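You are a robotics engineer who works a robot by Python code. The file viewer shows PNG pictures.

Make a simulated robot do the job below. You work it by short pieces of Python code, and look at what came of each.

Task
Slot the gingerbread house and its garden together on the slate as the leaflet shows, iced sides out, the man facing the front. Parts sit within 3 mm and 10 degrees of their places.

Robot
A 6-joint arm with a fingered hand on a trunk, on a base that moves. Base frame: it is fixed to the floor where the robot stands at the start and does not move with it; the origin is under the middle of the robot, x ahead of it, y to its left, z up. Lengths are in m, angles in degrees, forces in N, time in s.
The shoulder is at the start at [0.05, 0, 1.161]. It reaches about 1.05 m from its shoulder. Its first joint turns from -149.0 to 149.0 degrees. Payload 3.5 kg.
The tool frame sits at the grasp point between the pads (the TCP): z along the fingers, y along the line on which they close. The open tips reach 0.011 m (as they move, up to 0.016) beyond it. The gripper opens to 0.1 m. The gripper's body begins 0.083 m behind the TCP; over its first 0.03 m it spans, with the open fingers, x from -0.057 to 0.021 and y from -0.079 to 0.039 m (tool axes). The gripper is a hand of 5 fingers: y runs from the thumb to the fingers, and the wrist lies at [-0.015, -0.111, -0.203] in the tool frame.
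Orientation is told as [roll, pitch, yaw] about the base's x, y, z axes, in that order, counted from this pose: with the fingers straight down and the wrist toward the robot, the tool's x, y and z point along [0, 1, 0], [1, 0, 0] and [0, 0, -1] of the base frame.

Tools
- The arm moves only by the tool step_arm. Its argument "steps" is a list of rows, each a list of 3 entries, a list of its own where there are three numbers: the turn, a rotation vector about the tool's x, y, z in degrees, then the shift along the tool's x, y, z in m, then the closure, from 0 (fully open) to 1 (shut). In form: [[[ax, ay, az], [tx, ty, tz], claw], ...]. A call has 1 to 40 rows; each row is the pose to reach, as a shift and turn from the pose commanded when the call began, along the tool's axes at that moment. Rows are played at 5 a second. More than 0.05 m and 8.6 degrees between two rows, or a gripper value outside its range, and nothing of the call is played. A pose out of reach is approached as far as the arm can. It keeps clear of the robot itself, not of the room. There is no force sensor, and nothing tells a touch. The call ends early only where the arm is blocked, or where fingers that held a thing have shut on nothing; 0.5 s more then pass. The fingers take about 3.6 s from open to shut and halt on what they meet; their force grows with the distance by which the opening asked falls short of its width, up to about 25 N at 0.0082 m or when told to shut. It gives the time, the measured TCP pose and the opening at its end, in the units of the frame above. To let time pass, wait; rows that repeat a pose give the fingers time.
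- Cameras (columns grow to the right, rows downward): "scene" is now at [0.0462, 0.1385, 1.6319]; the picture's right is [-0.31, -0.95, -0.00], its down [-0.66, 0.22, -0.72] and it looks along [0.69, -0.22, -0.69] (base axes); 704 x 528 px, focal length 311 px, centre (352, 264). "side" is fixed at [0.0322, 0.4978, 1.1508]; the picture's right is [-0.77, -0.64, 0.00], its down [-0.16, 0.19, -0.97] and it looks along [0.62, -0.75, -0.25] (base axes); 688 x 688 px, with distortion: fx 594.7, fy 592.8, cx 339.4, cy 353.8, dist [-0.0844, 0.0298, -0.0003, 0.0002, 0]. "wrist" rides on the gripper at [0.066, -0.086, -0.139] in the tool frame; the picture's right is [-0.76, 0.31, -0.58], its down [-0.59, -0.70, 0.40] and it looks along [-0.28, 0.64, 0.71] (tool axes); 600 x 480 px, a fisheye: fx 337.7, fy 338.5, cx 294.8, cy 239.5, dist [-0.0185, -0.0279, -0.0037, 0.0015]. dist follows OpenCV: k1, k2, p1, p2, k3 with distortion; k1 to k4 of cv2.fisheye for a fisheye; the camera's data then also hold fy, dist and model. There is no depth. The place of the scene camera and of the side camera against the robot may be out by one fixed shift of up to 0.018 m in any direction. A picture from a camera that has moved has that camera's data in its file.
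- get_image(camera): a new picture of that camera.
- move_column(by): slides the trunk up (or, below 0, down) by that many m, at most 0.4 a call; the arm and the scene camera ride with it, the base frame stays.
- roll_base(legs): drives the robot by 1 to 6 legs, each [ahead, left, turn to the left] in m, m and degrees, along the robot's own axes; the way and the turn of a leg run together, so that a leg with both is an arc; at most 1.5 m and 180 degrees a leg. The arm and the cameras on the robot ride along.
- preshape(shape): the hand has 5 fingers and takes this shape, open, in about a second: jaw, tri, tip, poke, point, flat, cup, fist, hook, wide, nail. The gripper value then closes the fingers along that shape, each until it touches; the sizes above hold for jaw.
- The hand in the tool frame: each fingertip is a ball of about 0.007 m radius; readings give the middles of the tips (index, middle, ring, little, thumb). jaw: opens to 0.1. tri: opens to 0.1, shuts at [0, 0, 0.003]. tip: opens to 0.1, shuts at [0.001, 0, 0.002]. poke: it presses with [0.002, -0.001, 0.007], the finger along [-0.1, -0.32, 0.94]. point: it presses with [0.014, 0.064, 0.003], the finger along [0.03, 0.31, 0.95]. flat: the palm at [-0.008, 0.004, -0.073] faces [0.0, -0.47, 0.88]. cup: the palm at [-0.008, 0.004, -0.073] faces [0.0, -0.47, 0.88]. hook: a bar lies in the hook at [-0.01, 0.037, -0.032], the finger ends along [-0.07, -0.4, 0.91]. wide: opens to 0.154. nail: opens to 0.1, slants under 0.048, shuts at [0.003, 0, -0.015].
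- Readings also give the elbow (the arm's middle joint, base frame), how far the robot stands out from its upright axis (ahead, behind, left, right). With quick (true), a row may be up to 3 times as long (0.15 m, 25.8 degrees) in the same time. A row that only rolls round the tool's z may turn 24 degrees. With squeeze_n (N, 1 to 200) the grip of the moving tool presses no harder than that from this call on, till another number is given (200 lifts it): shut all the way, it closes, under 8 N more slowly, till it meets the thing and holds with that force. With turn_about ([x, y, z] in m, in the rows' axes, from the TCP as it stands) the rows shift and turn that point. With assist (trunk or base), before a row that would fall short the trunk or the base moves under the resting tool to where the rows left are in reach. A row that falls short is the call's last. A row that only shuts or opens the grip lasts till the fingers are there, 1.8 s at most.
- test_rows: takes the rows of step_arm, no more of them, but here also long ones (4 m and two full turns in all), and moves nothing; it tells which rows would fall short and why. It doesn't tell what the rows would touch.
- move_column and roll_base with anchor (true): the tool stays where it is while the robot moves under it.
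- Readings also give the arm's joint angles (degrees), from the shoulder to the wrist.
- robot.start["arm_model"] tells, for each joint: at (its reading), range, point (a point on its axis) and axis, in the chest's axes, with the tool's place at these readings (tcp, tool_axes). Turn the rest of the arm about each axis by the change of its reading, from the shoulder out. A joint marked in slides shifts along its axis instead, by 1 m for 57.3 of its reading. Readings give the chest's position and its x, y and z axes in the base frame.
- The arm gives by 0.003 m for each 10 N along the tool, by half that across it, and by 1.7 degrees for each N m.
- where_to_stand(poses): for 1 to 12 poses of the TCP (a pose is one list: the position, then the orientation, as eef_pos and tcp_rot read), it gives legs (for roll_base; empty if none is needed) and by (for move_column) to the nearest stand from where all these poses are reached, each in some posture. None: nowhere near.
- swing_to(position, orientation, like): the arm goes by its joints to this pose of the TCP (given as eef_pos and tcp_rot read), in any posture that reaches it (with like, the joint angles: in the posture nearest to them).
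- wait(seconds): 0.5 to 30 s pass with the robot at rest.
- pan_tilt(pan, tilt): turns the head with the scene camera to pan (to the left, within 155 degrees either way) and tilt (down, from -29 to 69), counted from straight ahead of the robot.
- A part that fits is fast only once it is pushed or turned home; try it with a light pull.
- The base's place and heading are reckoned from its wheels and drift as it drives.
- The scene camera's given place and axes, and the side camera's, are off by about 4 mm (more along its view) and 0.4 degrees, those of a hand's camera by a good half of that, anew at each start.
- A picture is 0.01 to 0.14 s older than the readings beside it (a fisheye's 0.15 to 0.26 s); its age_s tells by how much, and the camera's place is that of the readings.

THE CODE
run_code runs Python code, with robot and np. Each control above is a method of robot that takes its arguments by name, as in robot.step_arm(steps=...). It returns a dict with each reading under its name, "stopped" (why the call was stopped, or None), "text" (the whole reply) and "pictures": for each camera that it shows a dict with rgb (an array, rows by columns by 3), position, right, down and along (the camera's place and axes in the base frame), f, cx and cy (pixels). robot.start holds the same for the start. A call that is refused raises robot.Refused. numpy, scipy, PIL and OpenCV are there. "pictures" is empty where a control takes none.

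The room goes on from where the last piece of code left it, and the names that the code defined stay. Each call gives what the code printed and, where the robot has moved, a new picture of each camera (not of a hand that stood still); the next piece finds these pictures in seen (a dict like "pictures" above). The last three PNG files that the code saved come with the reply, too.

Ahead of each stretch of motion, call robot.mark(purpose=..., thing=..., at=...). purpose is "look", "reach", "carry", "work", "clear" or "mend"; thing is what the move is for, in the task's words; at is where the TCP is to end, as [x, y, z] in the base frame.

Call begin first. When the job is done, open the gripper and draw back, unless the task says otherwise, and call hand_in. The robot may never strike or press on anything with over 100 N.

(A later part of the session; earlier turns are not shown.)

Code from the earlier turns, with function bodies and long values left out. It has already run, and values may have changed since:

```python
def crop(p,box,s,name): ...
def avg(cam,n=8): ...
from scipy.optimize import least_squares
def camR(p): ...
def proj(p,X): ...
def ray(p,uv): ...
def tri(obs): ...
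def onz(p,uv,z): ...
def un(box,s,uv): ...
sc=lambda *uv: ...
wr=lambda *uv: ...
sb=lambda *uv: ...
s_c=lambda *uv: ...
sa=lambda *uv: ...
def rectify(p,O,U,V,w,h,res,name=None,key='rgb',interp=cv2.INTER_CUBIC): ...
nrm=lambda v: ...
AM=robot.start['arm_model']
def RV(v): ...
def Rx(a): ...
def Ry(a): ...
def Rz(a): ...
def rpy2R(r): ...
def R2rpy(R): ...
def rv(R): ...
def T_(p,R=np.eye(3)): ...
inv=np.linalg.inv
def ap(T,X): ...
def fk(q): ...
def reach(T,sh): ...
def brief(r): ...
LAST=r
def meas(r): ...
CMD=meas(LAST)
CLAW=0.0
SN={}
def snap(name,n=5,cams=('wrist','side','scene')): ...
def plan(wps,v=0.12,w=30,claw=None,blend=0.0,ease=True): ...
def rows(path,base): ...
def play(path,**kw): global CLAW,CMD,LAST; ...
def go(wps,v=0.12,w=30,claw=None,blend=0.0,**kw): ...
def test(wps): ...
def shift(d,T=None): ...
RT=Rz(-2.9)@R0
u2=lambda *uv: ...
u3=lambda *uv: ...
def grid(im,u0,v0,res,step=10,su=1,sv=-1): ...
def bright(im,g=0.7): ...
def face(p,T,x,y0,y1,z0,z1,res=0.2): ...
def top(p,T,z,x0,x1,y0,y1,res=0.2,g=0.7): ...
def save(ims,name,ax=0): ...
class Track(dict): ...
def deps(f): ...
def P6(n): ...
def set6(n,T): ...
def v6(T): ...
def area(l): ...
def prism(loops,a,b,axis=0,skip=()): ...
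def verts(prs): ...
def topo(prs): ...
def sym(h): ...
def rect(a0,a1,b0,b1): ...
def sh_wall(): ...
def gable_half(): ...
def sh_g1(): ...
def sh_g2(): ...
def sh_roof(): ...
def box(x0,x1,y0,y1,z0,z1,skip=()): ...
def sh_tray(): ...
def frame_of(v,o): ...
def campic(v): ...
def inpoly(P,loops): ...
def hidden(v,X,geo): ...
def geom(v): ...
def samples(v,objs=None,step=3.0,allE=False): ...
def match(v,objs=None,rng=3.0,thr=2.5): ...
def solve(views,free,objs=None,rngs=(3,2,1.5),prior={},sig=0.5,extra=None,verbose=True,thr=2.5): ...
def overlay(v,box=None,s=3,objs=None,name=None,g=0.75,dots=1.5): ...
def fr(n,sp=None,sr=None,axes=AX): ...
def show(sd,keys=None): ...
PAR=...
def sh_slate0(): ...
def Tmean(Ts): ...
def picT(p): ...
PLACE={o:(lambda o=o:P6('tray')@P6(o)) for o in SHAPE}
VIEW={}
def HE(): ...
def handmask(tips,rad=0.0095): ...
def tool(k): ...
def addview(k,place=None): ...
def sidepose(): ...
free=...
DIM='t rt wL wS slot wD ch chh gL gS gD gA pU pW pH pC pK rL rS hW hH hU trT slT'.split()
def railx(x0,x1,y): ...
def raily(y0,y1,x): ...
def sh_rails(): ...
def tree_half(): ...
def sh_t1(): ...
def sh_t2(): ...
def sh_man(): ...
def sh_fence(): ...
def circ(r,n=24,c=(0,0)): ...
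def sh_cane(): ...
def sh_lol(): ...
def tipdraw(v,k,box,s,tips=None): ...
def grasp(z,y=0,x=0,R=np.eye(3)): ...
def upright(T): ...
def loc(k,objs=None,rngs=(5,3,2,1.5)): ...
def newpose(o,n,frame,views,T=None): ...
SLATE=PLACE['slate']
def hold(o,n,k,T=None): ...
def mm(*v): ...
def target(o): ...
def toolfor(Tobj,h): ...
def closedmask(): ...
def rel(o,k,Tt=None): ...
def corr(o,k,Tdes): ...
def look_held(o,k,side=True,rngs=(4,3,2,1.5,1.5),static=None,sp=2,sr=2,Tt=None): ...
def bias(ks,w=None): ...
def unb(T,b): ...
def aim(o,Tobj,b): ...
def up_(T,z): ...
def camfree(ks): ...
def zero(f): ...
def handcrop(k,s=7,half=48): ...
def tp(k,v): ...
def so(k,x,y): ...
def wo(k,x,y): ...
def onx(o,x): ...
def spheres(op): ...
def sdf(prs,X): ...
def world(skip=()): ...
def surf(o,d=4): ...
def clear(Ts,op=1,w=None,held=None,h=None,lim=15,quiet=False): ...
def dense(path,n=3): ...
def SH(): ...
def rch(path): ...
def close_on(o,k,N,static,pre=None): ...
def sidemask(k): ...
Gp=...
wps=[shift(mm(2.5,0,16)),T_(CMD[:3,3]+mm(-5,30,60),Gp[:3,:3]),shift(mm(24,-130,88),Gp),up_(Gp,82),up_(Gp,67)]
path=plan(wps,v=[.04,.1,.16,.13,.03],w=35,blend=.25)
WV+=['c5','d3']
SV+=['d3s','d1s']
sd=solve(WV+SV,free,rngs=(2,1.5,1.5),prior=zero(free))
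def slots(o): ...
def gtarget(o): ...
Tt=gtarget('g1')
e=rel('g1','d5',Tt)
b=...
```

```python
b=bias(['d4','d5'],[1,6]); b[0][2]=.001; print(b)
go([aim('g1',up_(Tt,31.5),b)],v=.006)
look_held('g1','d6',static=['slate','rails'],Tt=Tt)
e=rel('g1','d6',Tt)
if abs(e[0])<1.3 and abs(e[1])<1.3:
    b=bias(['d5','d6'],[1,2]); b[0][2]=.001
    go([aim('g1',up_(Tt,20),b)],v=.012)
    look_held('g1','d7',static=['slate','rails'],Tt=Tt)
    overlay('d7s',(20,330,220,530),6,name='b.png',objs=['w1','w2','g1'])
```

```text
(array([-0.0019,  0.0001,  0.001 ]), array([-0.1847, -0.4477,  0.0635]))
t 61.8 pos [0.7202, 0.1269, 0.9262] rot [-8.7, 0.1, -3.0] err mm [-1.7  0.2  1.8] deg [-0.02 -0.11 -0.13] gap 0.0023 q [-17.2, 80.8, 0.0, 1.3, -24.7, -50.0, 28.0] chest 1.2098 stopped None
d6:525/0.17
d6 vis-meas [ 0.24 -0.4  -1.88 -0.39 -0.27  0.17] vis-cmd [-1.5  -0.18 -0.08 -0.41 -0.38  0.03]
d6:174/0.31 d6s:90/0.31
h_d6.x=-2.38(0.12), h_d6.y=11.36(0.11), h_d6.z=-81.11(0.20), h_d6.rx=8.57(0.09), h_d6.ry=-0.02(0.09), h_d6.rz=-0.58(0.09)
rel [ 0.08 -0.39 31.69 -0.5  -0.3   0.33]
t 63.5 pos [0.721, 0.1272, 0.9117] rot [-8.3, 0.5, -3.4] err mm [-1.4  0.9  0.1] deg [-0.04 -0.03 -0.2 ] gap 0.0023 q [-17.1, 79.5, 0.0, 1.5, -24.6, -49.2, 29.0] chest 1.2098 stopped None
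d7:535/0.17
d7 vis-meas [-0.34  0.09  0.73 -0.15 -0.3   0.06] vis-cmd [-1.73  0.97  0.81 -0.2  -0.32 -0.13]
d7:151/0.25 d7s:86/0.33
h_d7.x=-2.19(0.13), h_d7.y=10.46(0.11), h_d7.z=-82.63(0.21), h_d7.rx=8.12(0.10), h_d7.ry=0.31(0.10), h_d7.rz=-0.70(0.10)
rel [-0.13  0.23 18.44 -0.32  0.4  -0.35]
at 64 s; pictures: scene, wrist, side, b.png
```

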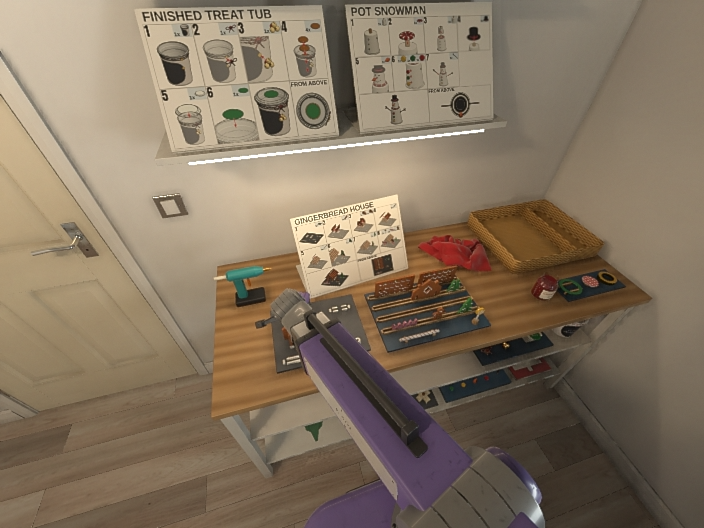

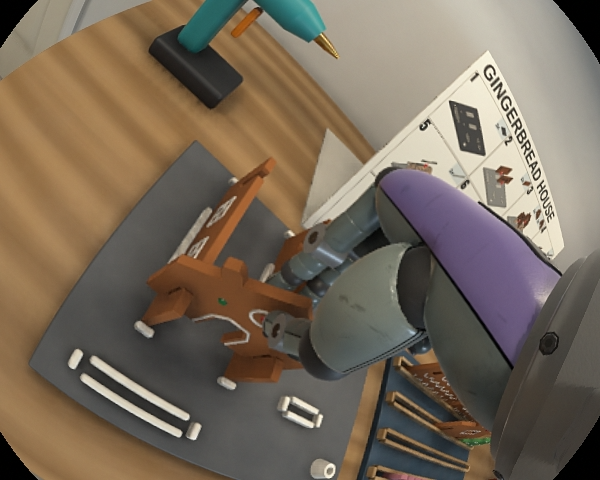

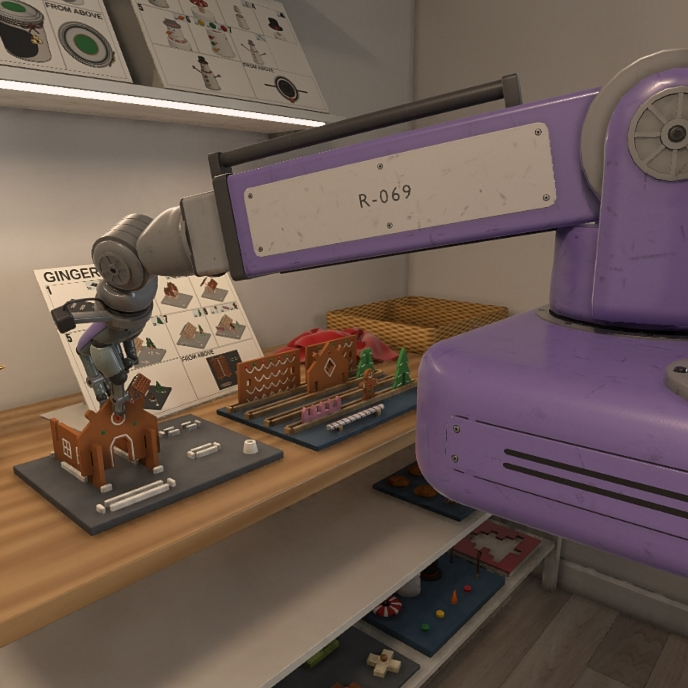

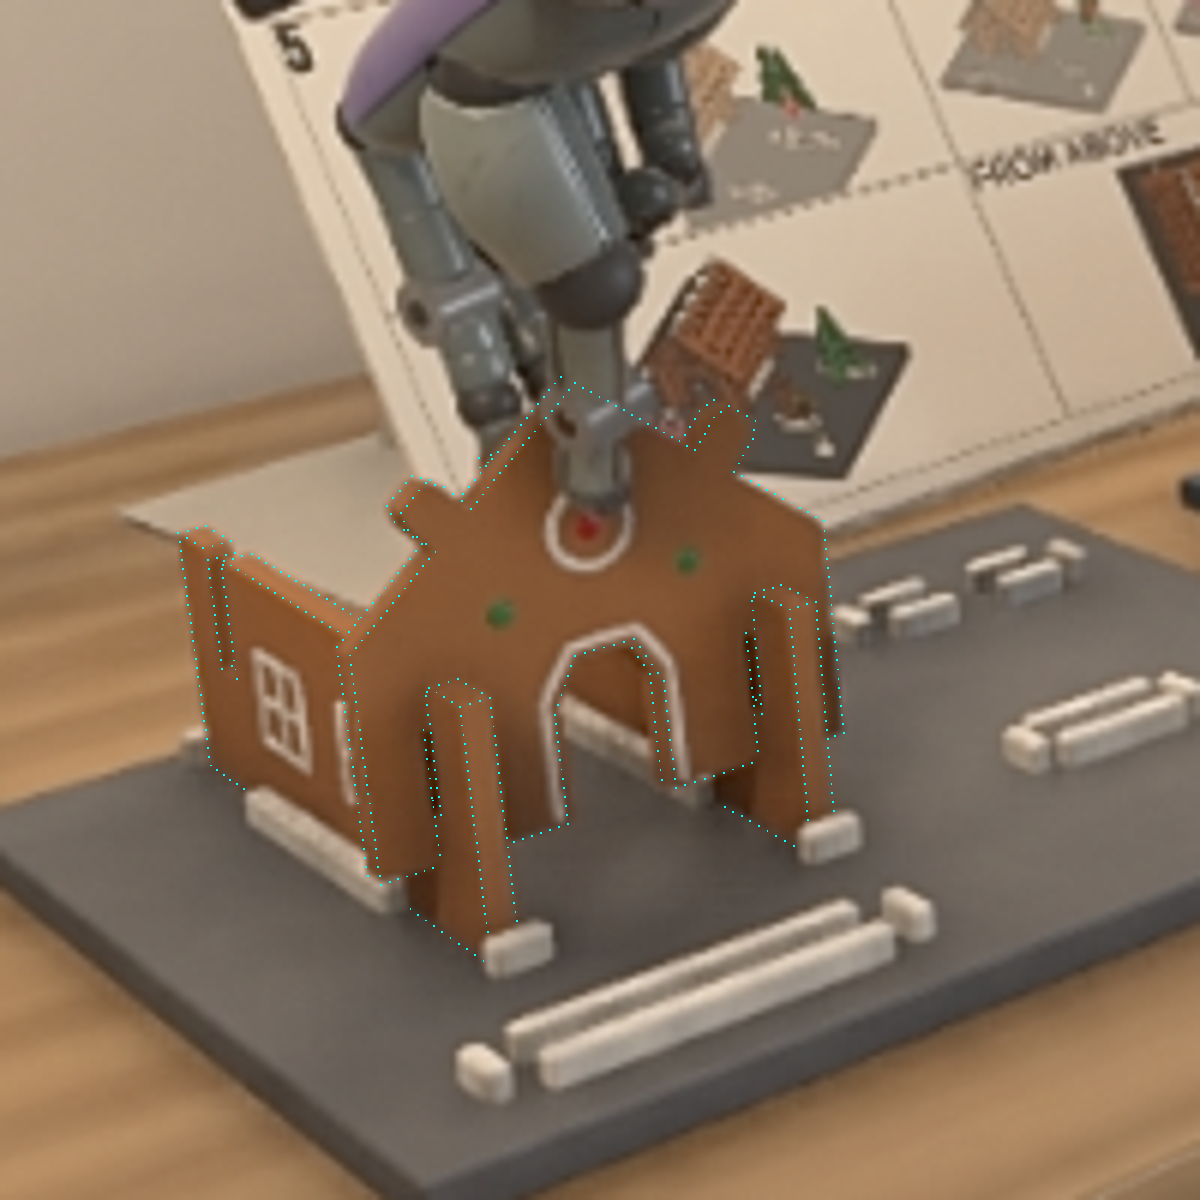

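```python
def release(o,k,thing,static=('slate','rails'),claw=0.82,axes=('x','y','ry','rz')):
    robot.mark(purpose='clear',thing=thing,at=(CMD[:3,3]+[0,0,.04]).tolist())
    play([(CMD,claw)]); print(LAST['fingertips'])
    snap(k); newpose(o,'p_'+o,SLATE,[],target(o)); addview(k); VIEW[k+'s']['mask']=sidemask(k); loc(k,objs=list(static))
    sd=solve([k,k+'s'],fr('p_'+o,2,1,list(axes)),objs=[o],rngs=(4,3,2,1.5)); print('placed',rel(o,k))
b=bias(['d5','d6','d7']); b[0][2]=.001
go([aim('g1',up_(Tt,-.3),b)],v=.018)
look_held('g1','d8',static=['slate','rails'],Tt=Tt)
if abs(rel('g1','d8',Tt)[2])<1.8:
    release('g1','d9','front gable with the door')
    overlay('d9',(60,150,420,450),3.8,name='a.png')
```

```text
t 65.3 pos [0.7186, 0.1276, 0.8933] rot [-7.9, 0.3, -2.8] err mm [-3.3  1.2  0.6] deg [-0.01  0.11  0.19] gap 0.0023 q [-16.9, 77.4, 0.0, 1.6, -24.7, -46.7, 29.2] chest 1.2098 stopped None
d8:557/0.17
d8 vis-meas [ 1.87 -0.7   0.02 -0.12 -0.16  0.02] vis-cmd [-1.39  0.46  0.6  -0.14 -0.05  0.2 ]
d8:143/0.23 d8s:84/0.31
h_d8.x=-1.89(0.16), h_d8.y=10.31(0.11), h_d8.z=-81.75(0.24), h_d8.rx=7.89(0.11), h_d8.ry=-0.14(0.11), h_d8.rz=-0.92(0.12)
rel [ 0.1   0.39  0.2  -0.13 -0.13  0.06]
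t 67.0 pos [0.7213, 0.1279, 0.8934] rot [-7.9, 0.3, -2.8] err mm [-0.6  1.5  0.7] deg [-0.01  0.11  0.19] gap 0.0168 q [-16.8, 77.4, 0.0, 1.7, -24.7, -46.7, 29.2] chest 1.2098 stopped None
[[0.0086, 0.0158, 0.0041], [-0.0091, 0.0159, 0.004], [-0.0236, -0.0173, -0.0416], [-0.0333, -0.0158, -0.0495], [-0.0003, -0.017, 0.0026]]
d9:543/0.16
d9 vis-meas [-0.66 -0.99 -0.93 -0.15 -0.2  -0.  ] vis-cmd [-1.21  0.47 -0.25 -0.16 -0.1   0.18]
d9:137/0.23 d9s:83/0.31
placed [ 0.23  0.87  0.    0.   -0.64 -0.7 ]
at 67 s; pictures: scene, wrist, side, a.png
```

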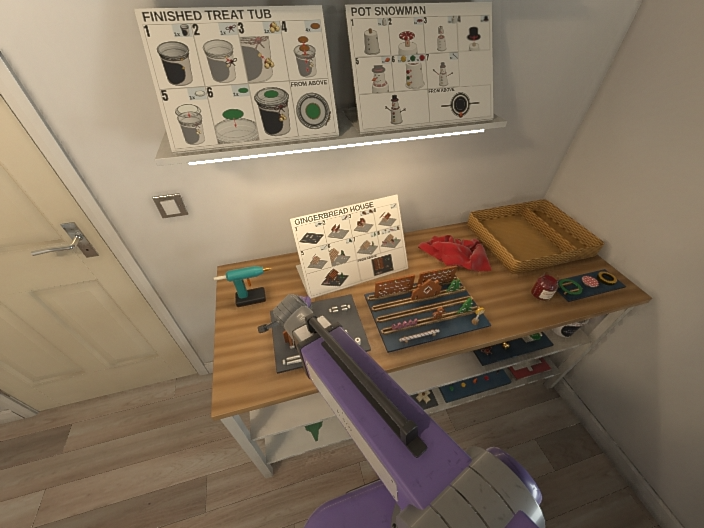

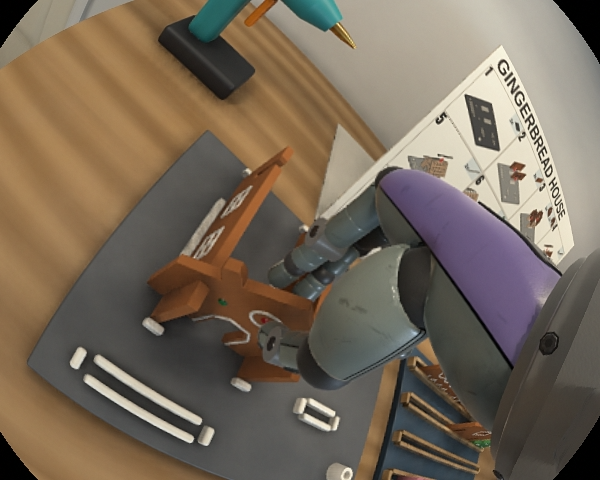

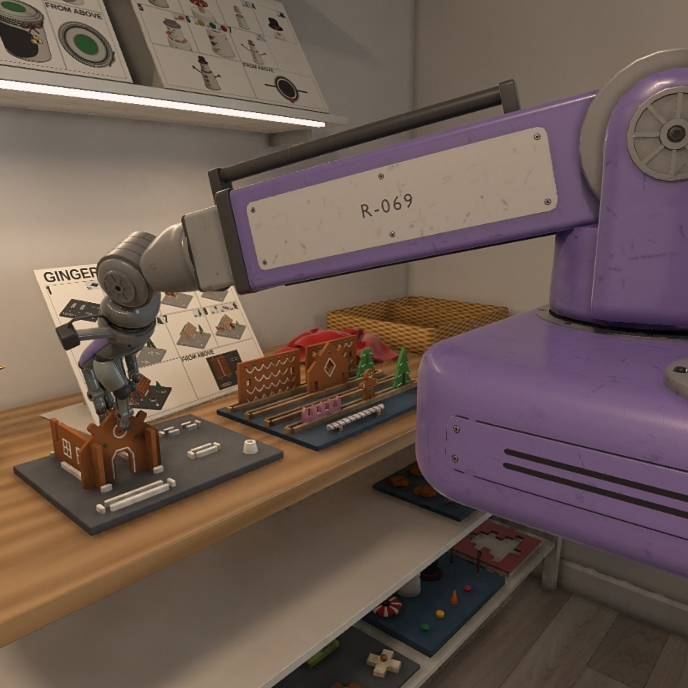

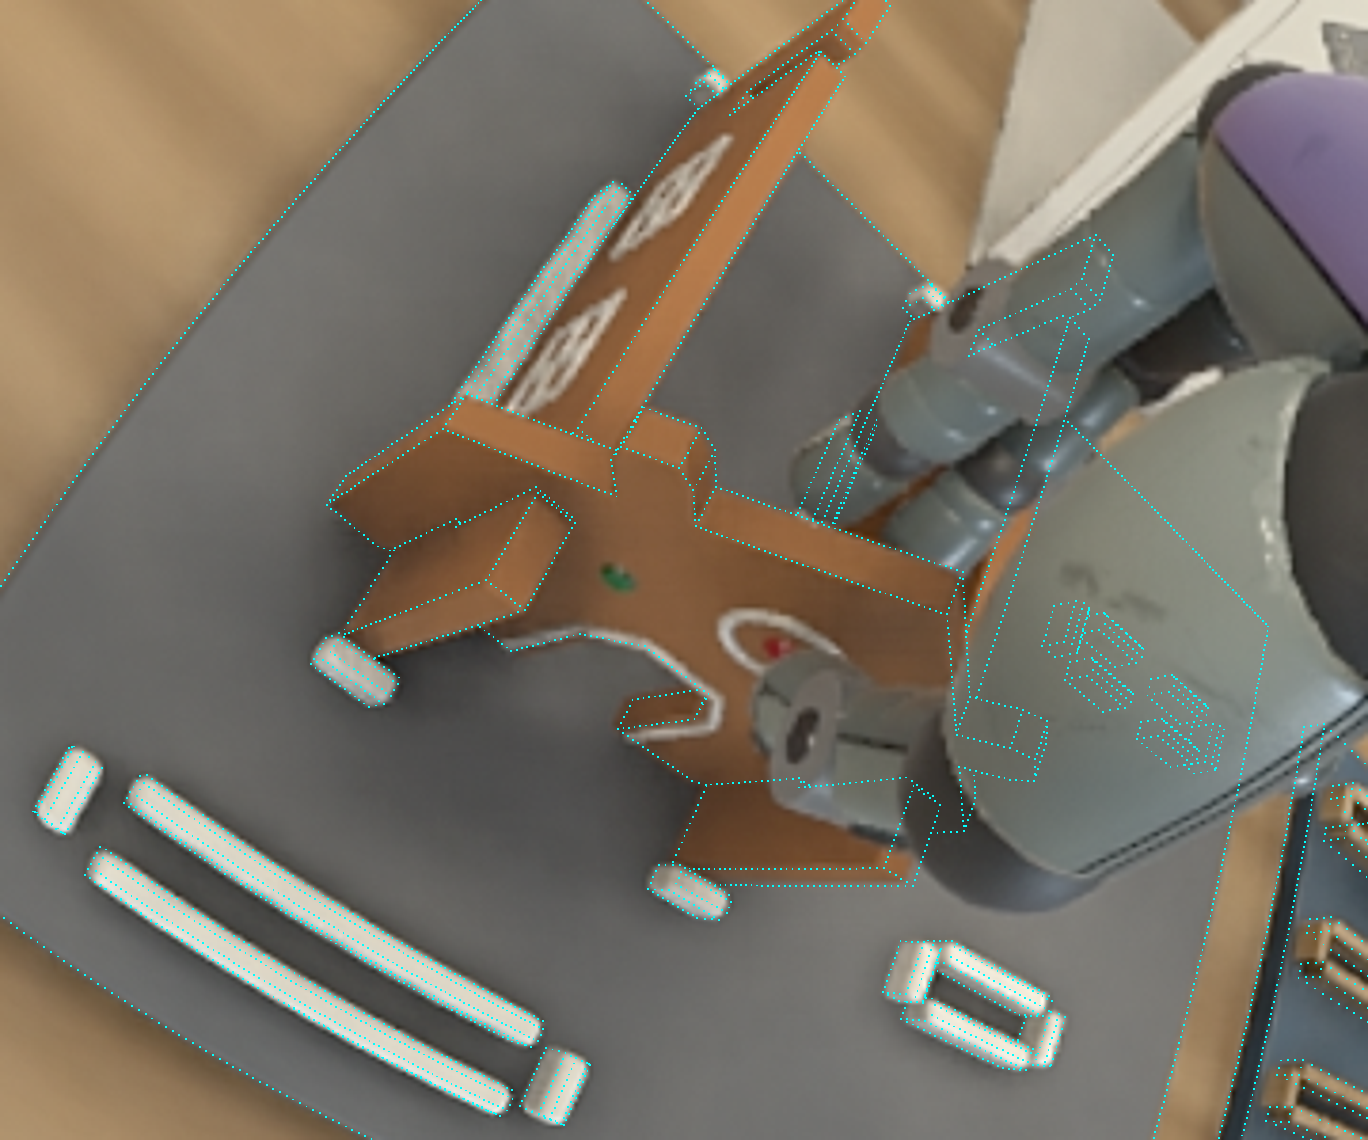

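```python
LO=np.array(AM['range'])[:,0]; HI=np.array(AM['range'])[:,1]; JI=[0,1,3,4,5,6]
def chestT(): return T_(LAST['chest position'],np.array(LAST['chest axes']).T)
def ik(T,q0,ch=None):
    Tt_=inv(chestT() if ch is None else ch)@T; q=np.array(q0,float)
    def f(x):
        q[JI]=x; F=fk(q); return np.r_[(F[:3,3]-Tt_[:3,3])*300,rv(F[:3,:3]@Tt_[:3,:3].T)]
    s=least_squares(f,q[JI],method='lm'); q[JI]=s.x; return q
def ikpath(path,q0=None,ch=None,quiet=False):
    q=LAST['joint angles'] if q0 is None else q0; Q=[]
    for p in path: q=ik(p[0] if isinstance(p,tuple) else p,q,ch); Q.append(q)
    Q=np.array(Q); m=np.minimum(Q-LO,HI-Q).min(0)[JI]
    if not quiet: print('end q',Q[-1][JI].round(1),'margin',m.round(1),'maxstep',abs(np.diff(Q,axis=0)).max().round(1) if len(Q)>1 else 0)
    return Q,m
for tilt in (15,20,25):
  for lean in (0,-4):
    G=PLACE['g2']()@grasp(86,x=-1.2,y=1,R=Ry(lean)@Rx(-tilt)@Rz(180))
    for sg in (1,):
        wps=[shift([0,0,.045]),T_([.74,-.12,.945],Rx(-12)@Rz(sg*90)@RT),up_(G,36),G]
        path=plan(wps,v=[.08,.16,.16,.04],w=39,blend=.25); print(tilt,lean,sg); ikpath(path); clear(dense(path))
    print(ap(inv(PLACE['g2']())@G,np.array(LAST['fingertips'])[[0,1,4]])*1000)
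```

```text
15 0 1
end q [  21.    81.    17.7  -24.6 -112.1 -196.5] margin [126.   40.    1.  137.9  -2.4 -25.2] maxstep 15.4
clear 96 {'g1': (1.8, 't3.0', 4), 'g2': (5.2, 't3.0', 95)}
[[-17.      -8.3681  84.2655]
 [-17.1      8.7546  79.781 ]
 [ 15.8      0.6168  83.4109]]
15 -4 1
end q [  21.3   81.4   16.9  -23.  -108.8 -195.5] margin [125.7  40.    1.  137.9   0.4 -24.2] maxstep 15.4
clear 96 {'g1': (1.8, 't3.0', 4), 'g2': (5.3, 't3.0', 95)}
[[-16.8405  -8.3681  83.1676]
 [-16.6275   8.7546  78.6871]
 [ 15.9392   0.6168  84.6031]]
20 0 1
end q [  19.8   80.5   17.4  -28.  -111.1 -193.6] margin [127.2  40.    1.  135.7  -2.  -22.5] maxstep 15.4
clear 96 {'g1': (1.8, 't3.0', 4), 'g2': (5.2, 't3.0', 95)}
[[-17.      -8.4836  85.0886]
 [-17.1      8.1831  79.1288]
 [ 15.8      0.3927  83.4542]]
20 -4 1
end q [  20.1   80.8   16.7  -26.5 -107.8 -192.4] margin [126.9  40.    1.  137.3   0.8 -21.2] maxstep 15.4
clear 96 {'g1': (1.8, 't3.0', 4), 'g2': (5.3, 't3.0', 95)}
[[-16.8979  -8.4836  83.9887]
 [-16.582    8.1831  78.0365]
 [ 15.9362   0.3927  84.6463]]
25 0 1
end q [  18.7   79.8   17.3  -31.5 -110.2 -190.7] margin [128.3  40.    1.  132.2  -1.7 -19.7] maxstep 15.5
clear 96 {'g1': (1.8, 't3.0', 4), 'g2': (5.2, 't3.0', 95), 'r2': (14.8, 't2.0', 95)}
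[[-17.      -8.527   85.9187]
 [-17.1      7.5569  78.5289]
 [ 15.8      0.1731  83.5168]]
25 -4 1
end q [  18.9   80.2   16.5  -30.  -107.  -189.3] margin [128.1  40.    1.  133.8   0.9 -18.2] maxstep 15.4
clear 96 {'g1': (1.8, 't3.0', 4), 'g2': (5.3, 't3.0', 95)}
[[-16.9558  -8.527   84.8167]
 [-16.5401   7.5569  77.438 ]
 [ 15.9318   0.1731  84.7087]]
at 67 s; pictures: none, as the robot has not moved
```

```python
G=PLACE['g2']()@grasp(85.3,x=-1.0,y=.8,R=Ry(-3)@Rx(-14)@Rz(180))
wps=[shift([0,0,.055]),T_([.745,-.13,.955],Rx(-8)@Rz(-90)@RT),shift(mm(0,12,42),G),up_(G,28),G]
path=plan(wps,v=[.07,.16,.16,.06,.035],w=37,blend=.22); Q,m=ikpath(path); c=clear(dense(path)); test(wps)
h=inv(G)@PLACE['g2'](); Gp=target('g2')@inv(h)
def yawed(T,a,p): return T_(p,Rz(a)@T[:3,:3])
def carry_g2(G,Gp): return [up_(G,20),yawed(G,20,G[:3,3]+mm(-10,50,48)),yawed(G,70,G[:3,3]+mm(-20,190,85)),yawed(Gp,-35,Gp[:3,3]+mm(-10,-130,92)),shift(mm(0,-25,86),Gp),up_(Gp,78),up_(Gp,67)]
sv=CMD; CMD=G; p2=plan(carry_g2(G,Gp),v=[.04,.1,.15,.15,.13,.07,.03],w=37,blend=.22); ikpath(p2,Q[-1]); clear(dense(p2)[6:],0,held='g2',h=h); CMD=sv
```

```text
end q [  21.5   81.3   17.1  -22.7 -109.8  163.7] margin [125.5  39.9   1.2 118.9   2.6   8.3] maxstep 7.3
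clear 105 {'g1': (1.9, 't3.0', 4), 'g2': (5.5, 't3.0', 104)}
would fall short: row 3, 4, 5 (row 3: joint 5, 6 at its end (1 is at the shoulder); short by 0.018 m and 24.0 degrees; another posture of the arm reaches the last pose; with assist the robot looks for a place from which the rows are in reach)
fingertips at the last pose, as now bent (base frame): [[0.732, -0.346, 0.892], [0.733, -0.328, 0.888], [0.765, -0.305, 0.93], [0.764, -0.293, 0.936], [0.766, -0.338, 0.892]]
end q [ -5.5  85.4   6.4   8.4 -49.8   9.9] margin [125.5  43.6   1.9 127.8   4.5   8.4] maxstep 8.6
clear 90 {'g2/w1': (7.4, 89), 'g2/w2': (7.5, 89), 'g2/r1': (14.3, 34), 'g2/tray': (6.7, 0)}
at 67 s; pictures: scene, wrist, side
```

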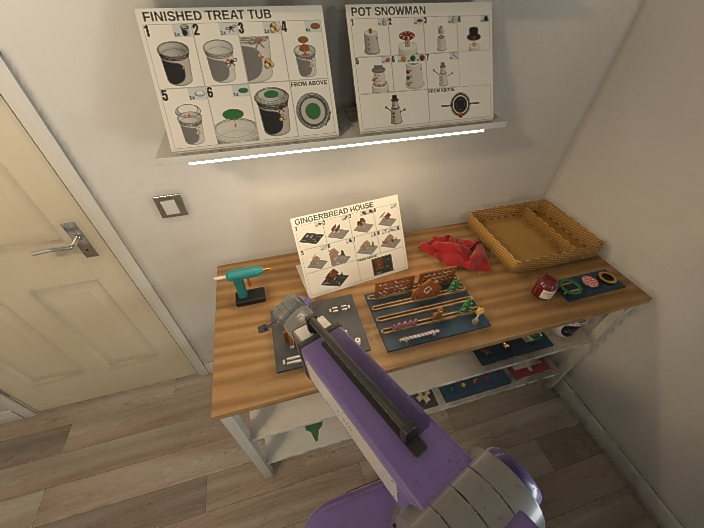

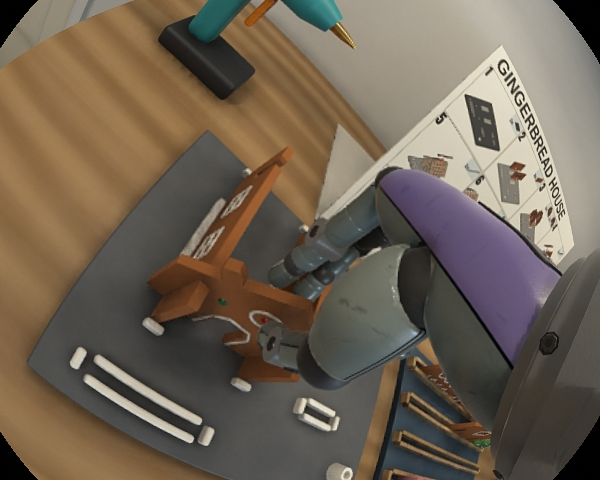

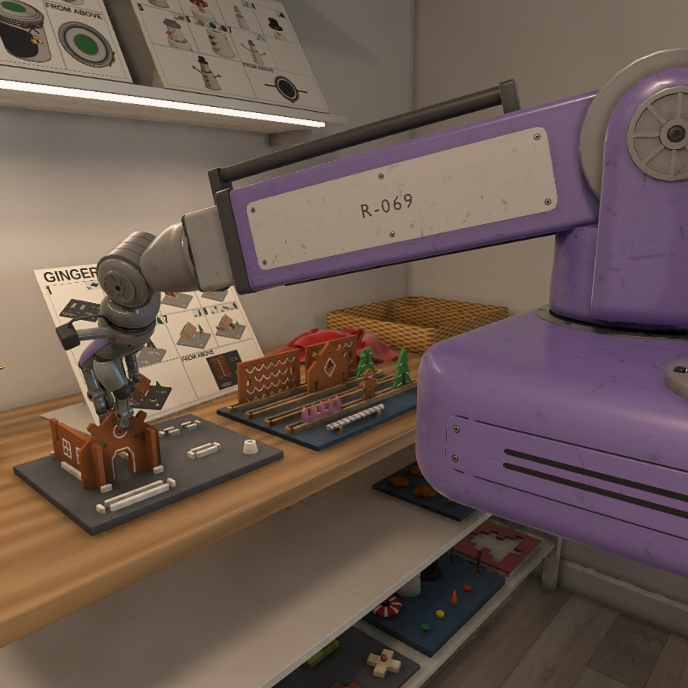

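```python
def rows(path,base):
    o=[]; pv=np.zeros(3)
    for T,c in path:
        D=inv(base)@T; a=rv(D[:3,:3]); n=np.linalg.norm(a)
        if n>90 and np.linalg.norm(a*(1-360/n)-pv)<np.linalg.norm(a-pv): a=a*(1-360/n)
        pv=a; o.append([[float(x) for x in a],[float(x) for x in D[:3,3]],float(np.clip(c,0,1))])
    return o
def test(wps):
    r=robot.test_rows(steps=rows([(x if isinstance(x,tuple) else (x,CLAW)) for x in wps],CMD)); print(r['text'].split('\n')[0]); return r['text'].startswith('every row')
if test(path):
    robot.mark(purpose='reach',thing='back gable',at=G[:3,3].tolist())
    play(path); snap('e1'); addview('e1'); loc('e1',objs=['tray','r1','r2','t1','t2','man','fence','cane','g2'])
    print(ap(inv(PLACE['g2']())@tool('e1'),SN['e1']['tips'])*1000)
    overlay('e1',(0,0,600,480),2.3,name='a.png')
```

```text
every row is in reach
t 74.4 pos [0.7483, -0.3377, 0.8944] rot [14.2, 3.1, 177.7] err mm [-1.  -0.3  0.6] deg [-0.2   0.05  0.05] gap 0.0168 q [21.2, 81.5, 0.0, 16.9, -23.0, -109.9, 163.8] chest 1.2096 stopped None
e1:1232/0.21
e1 vis-meas [ 0.09 -0.18  2.02 -0.17  0.13  0.11] vis-cmd [-0.94 -0.46  2.62 -0.36  0.18  0.16]
[[-17.5749  -9.0938  85.3104]
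 [-17.516    8.0774  81.0141]
 [ 13.5573  33.5397 123.18  ]
 [ 12.0729  44.2368 128.2178]
 [ 15.1941   0.0026  86.1773]]
at 74 s; pictures: scene, wrist, side, a.png
```

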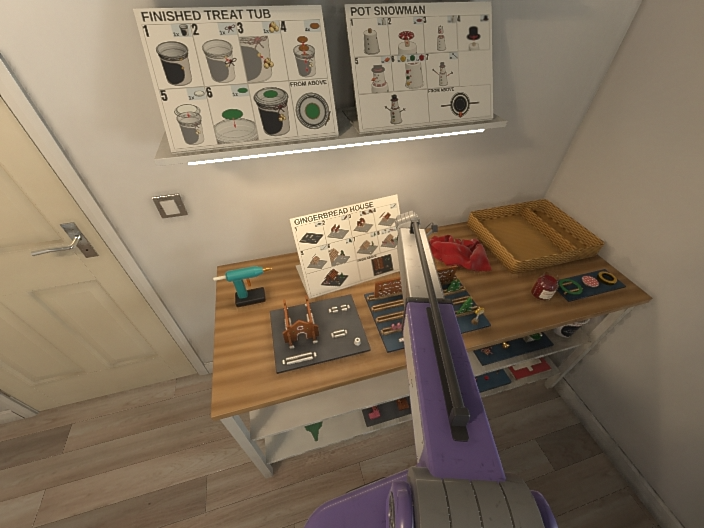

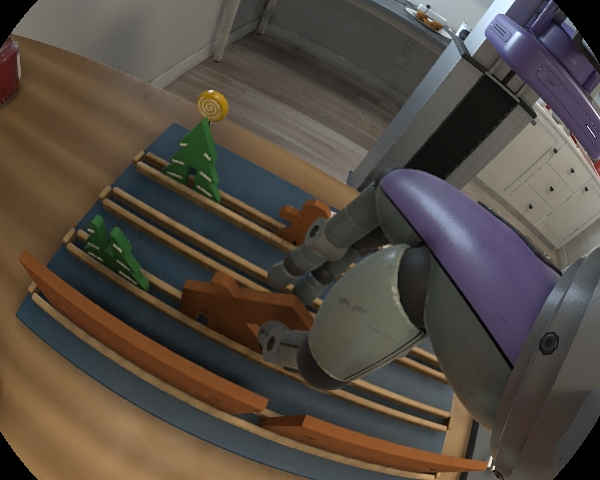

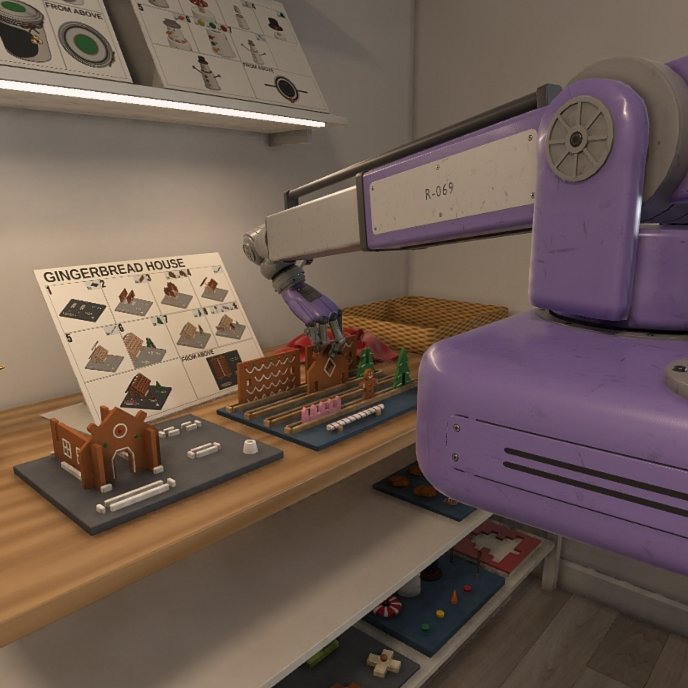

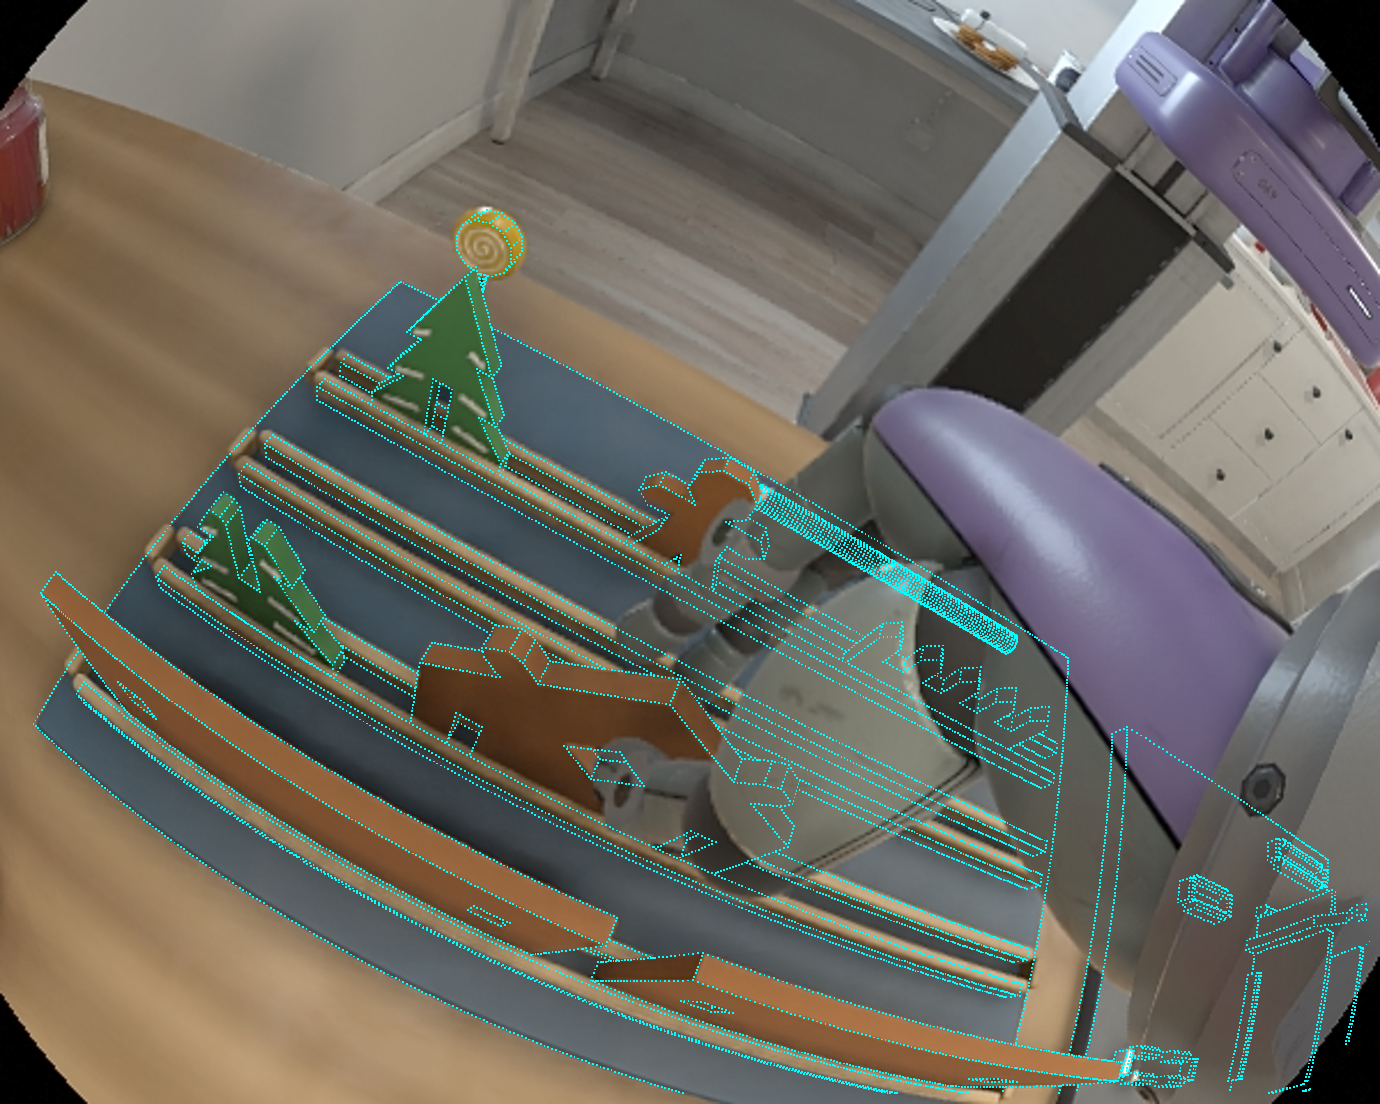

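```python
close_on('g2','e2',6,['tray','r1','r2','t1','t2','man'],pre=mm(.4,0,-.8))
if 0.001<LAST['finger_gap']<0.008:
    b=(mm(-1.3,.5,0),np.zeros(3)); Gp=aim('g2',target('g2'),b)
    p2=plan(carry_g2(CMD,Gp),v=[.04,.1,.15,.15,.13,.07,.03],w=37,blend=.22); Q,m=ikpath(p2); c=clear(dense(p2)[6:],0,held='g2')
    if test(p2) and min(v[0] for v in c.values())>4:
        robot.mark(purpose='carry',thing='back gable',at=Gp[:3,3].tolist())
        play(p2); look_held('g2','e3',static=['slate','rails']); print(LAST['fingertips'])
        overlay('e3',(60,130,460,480),3.4,name='a.png'); overlay('e3s',(0,330,200,530),6,name='b.png',objs=['w1','w2','g1','g2'])
```

```text
t 76.0 pos [0.7496, -0.3377, 0.8938] rot [14.2, 2.9, 177.7] err mm [-0.1 -0.3  0.8] deg [-0.19  0.25  0.05] gap 0.0028 q [21.2, 81.4, 0.0, 17.0, -22.9, -109.9, 163.9] chest 1.2096 stopped None
[[0.0093, 0.0081, 0.0018], [-0.0081, 0.0089, 0.0049], [-0.0234, -0.0185, -0.0463], [-0.0323, -0.0173, -0.0559], [-0.0003, -0.0095, 0.0039]]
e2:1124/0.21
e2 vis-meas [-0.26  0.54 -0.05 -0.18 -0.11  0.15] vis-cmd [-0.39  0.26  0.76 -0.37  0.13  0.2 ]
e2:144/0.22
h_e2.x=5.43(0.22), h_e2.y=-20.25(0.17), h_e2.z=-82.05(0.55), h_e2.rx=14.31(0.13), h_e2.ry=4.29(0.10), h_e2.rz=-178.99(0.11)
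moved [-2.18  0.31  0.58 -0.1   1.52  0.13]
end q [ -5.5  85.6   6.7   8.7 -51.3  10.2] margin [125.7  43.6   2.  127.8   4.4   8.2] maxstep 8.5
clear 90 {'g2/w1': (7.5, 89), 'g2/w2': (7.4, 89), 'g2/r1': (14.2, 34), 'g2/tray': (6.3, 0)}
every row is in reach
t 82.8 pos [0.8272, 0.1201, 0.9629] rot [14.1, 4.4, -2.5] err mm [-1.   1.4  0.5] deg [-0.17  0.01  0.16] gap 0.0013 q [-5.7, 85.7, 0.0, 6.7, 8.5, -51.5, 10.2] chest 1.2089 stopped None
e3:302/0.18
e3 vis-meas [ 0.74 -0.5   0.13 -0.02  0.21  0.06] vis-cmd [-0.23  0.91  0.62 -0.2   0.22  0.22]
e3:153/0.18 e3s:116/0.20
h_e3.x=3.29(0.09), h_e3.y=-21.69(0.10), h_e3.z=-83.16(0.16), h_e3.rx=14.83(0.09), h_e3.ry=3.24(0.07), h_e3.rz=-180.39(0.09)
rel [ 1.5   0.99 66.38  0.84 -1.55 -0.87]
[[0.0093, 0.0081, 0.0018], [-0.0088, 0.0068, 0.004], [-0.0227, -0.0191, -0.0553], [-0.032, -0.0167, -0.0621], [-0.0008, -0.0098, 0.0027]]
at 83 s; pictures: scene, wrist, side, a.png, b.png
```

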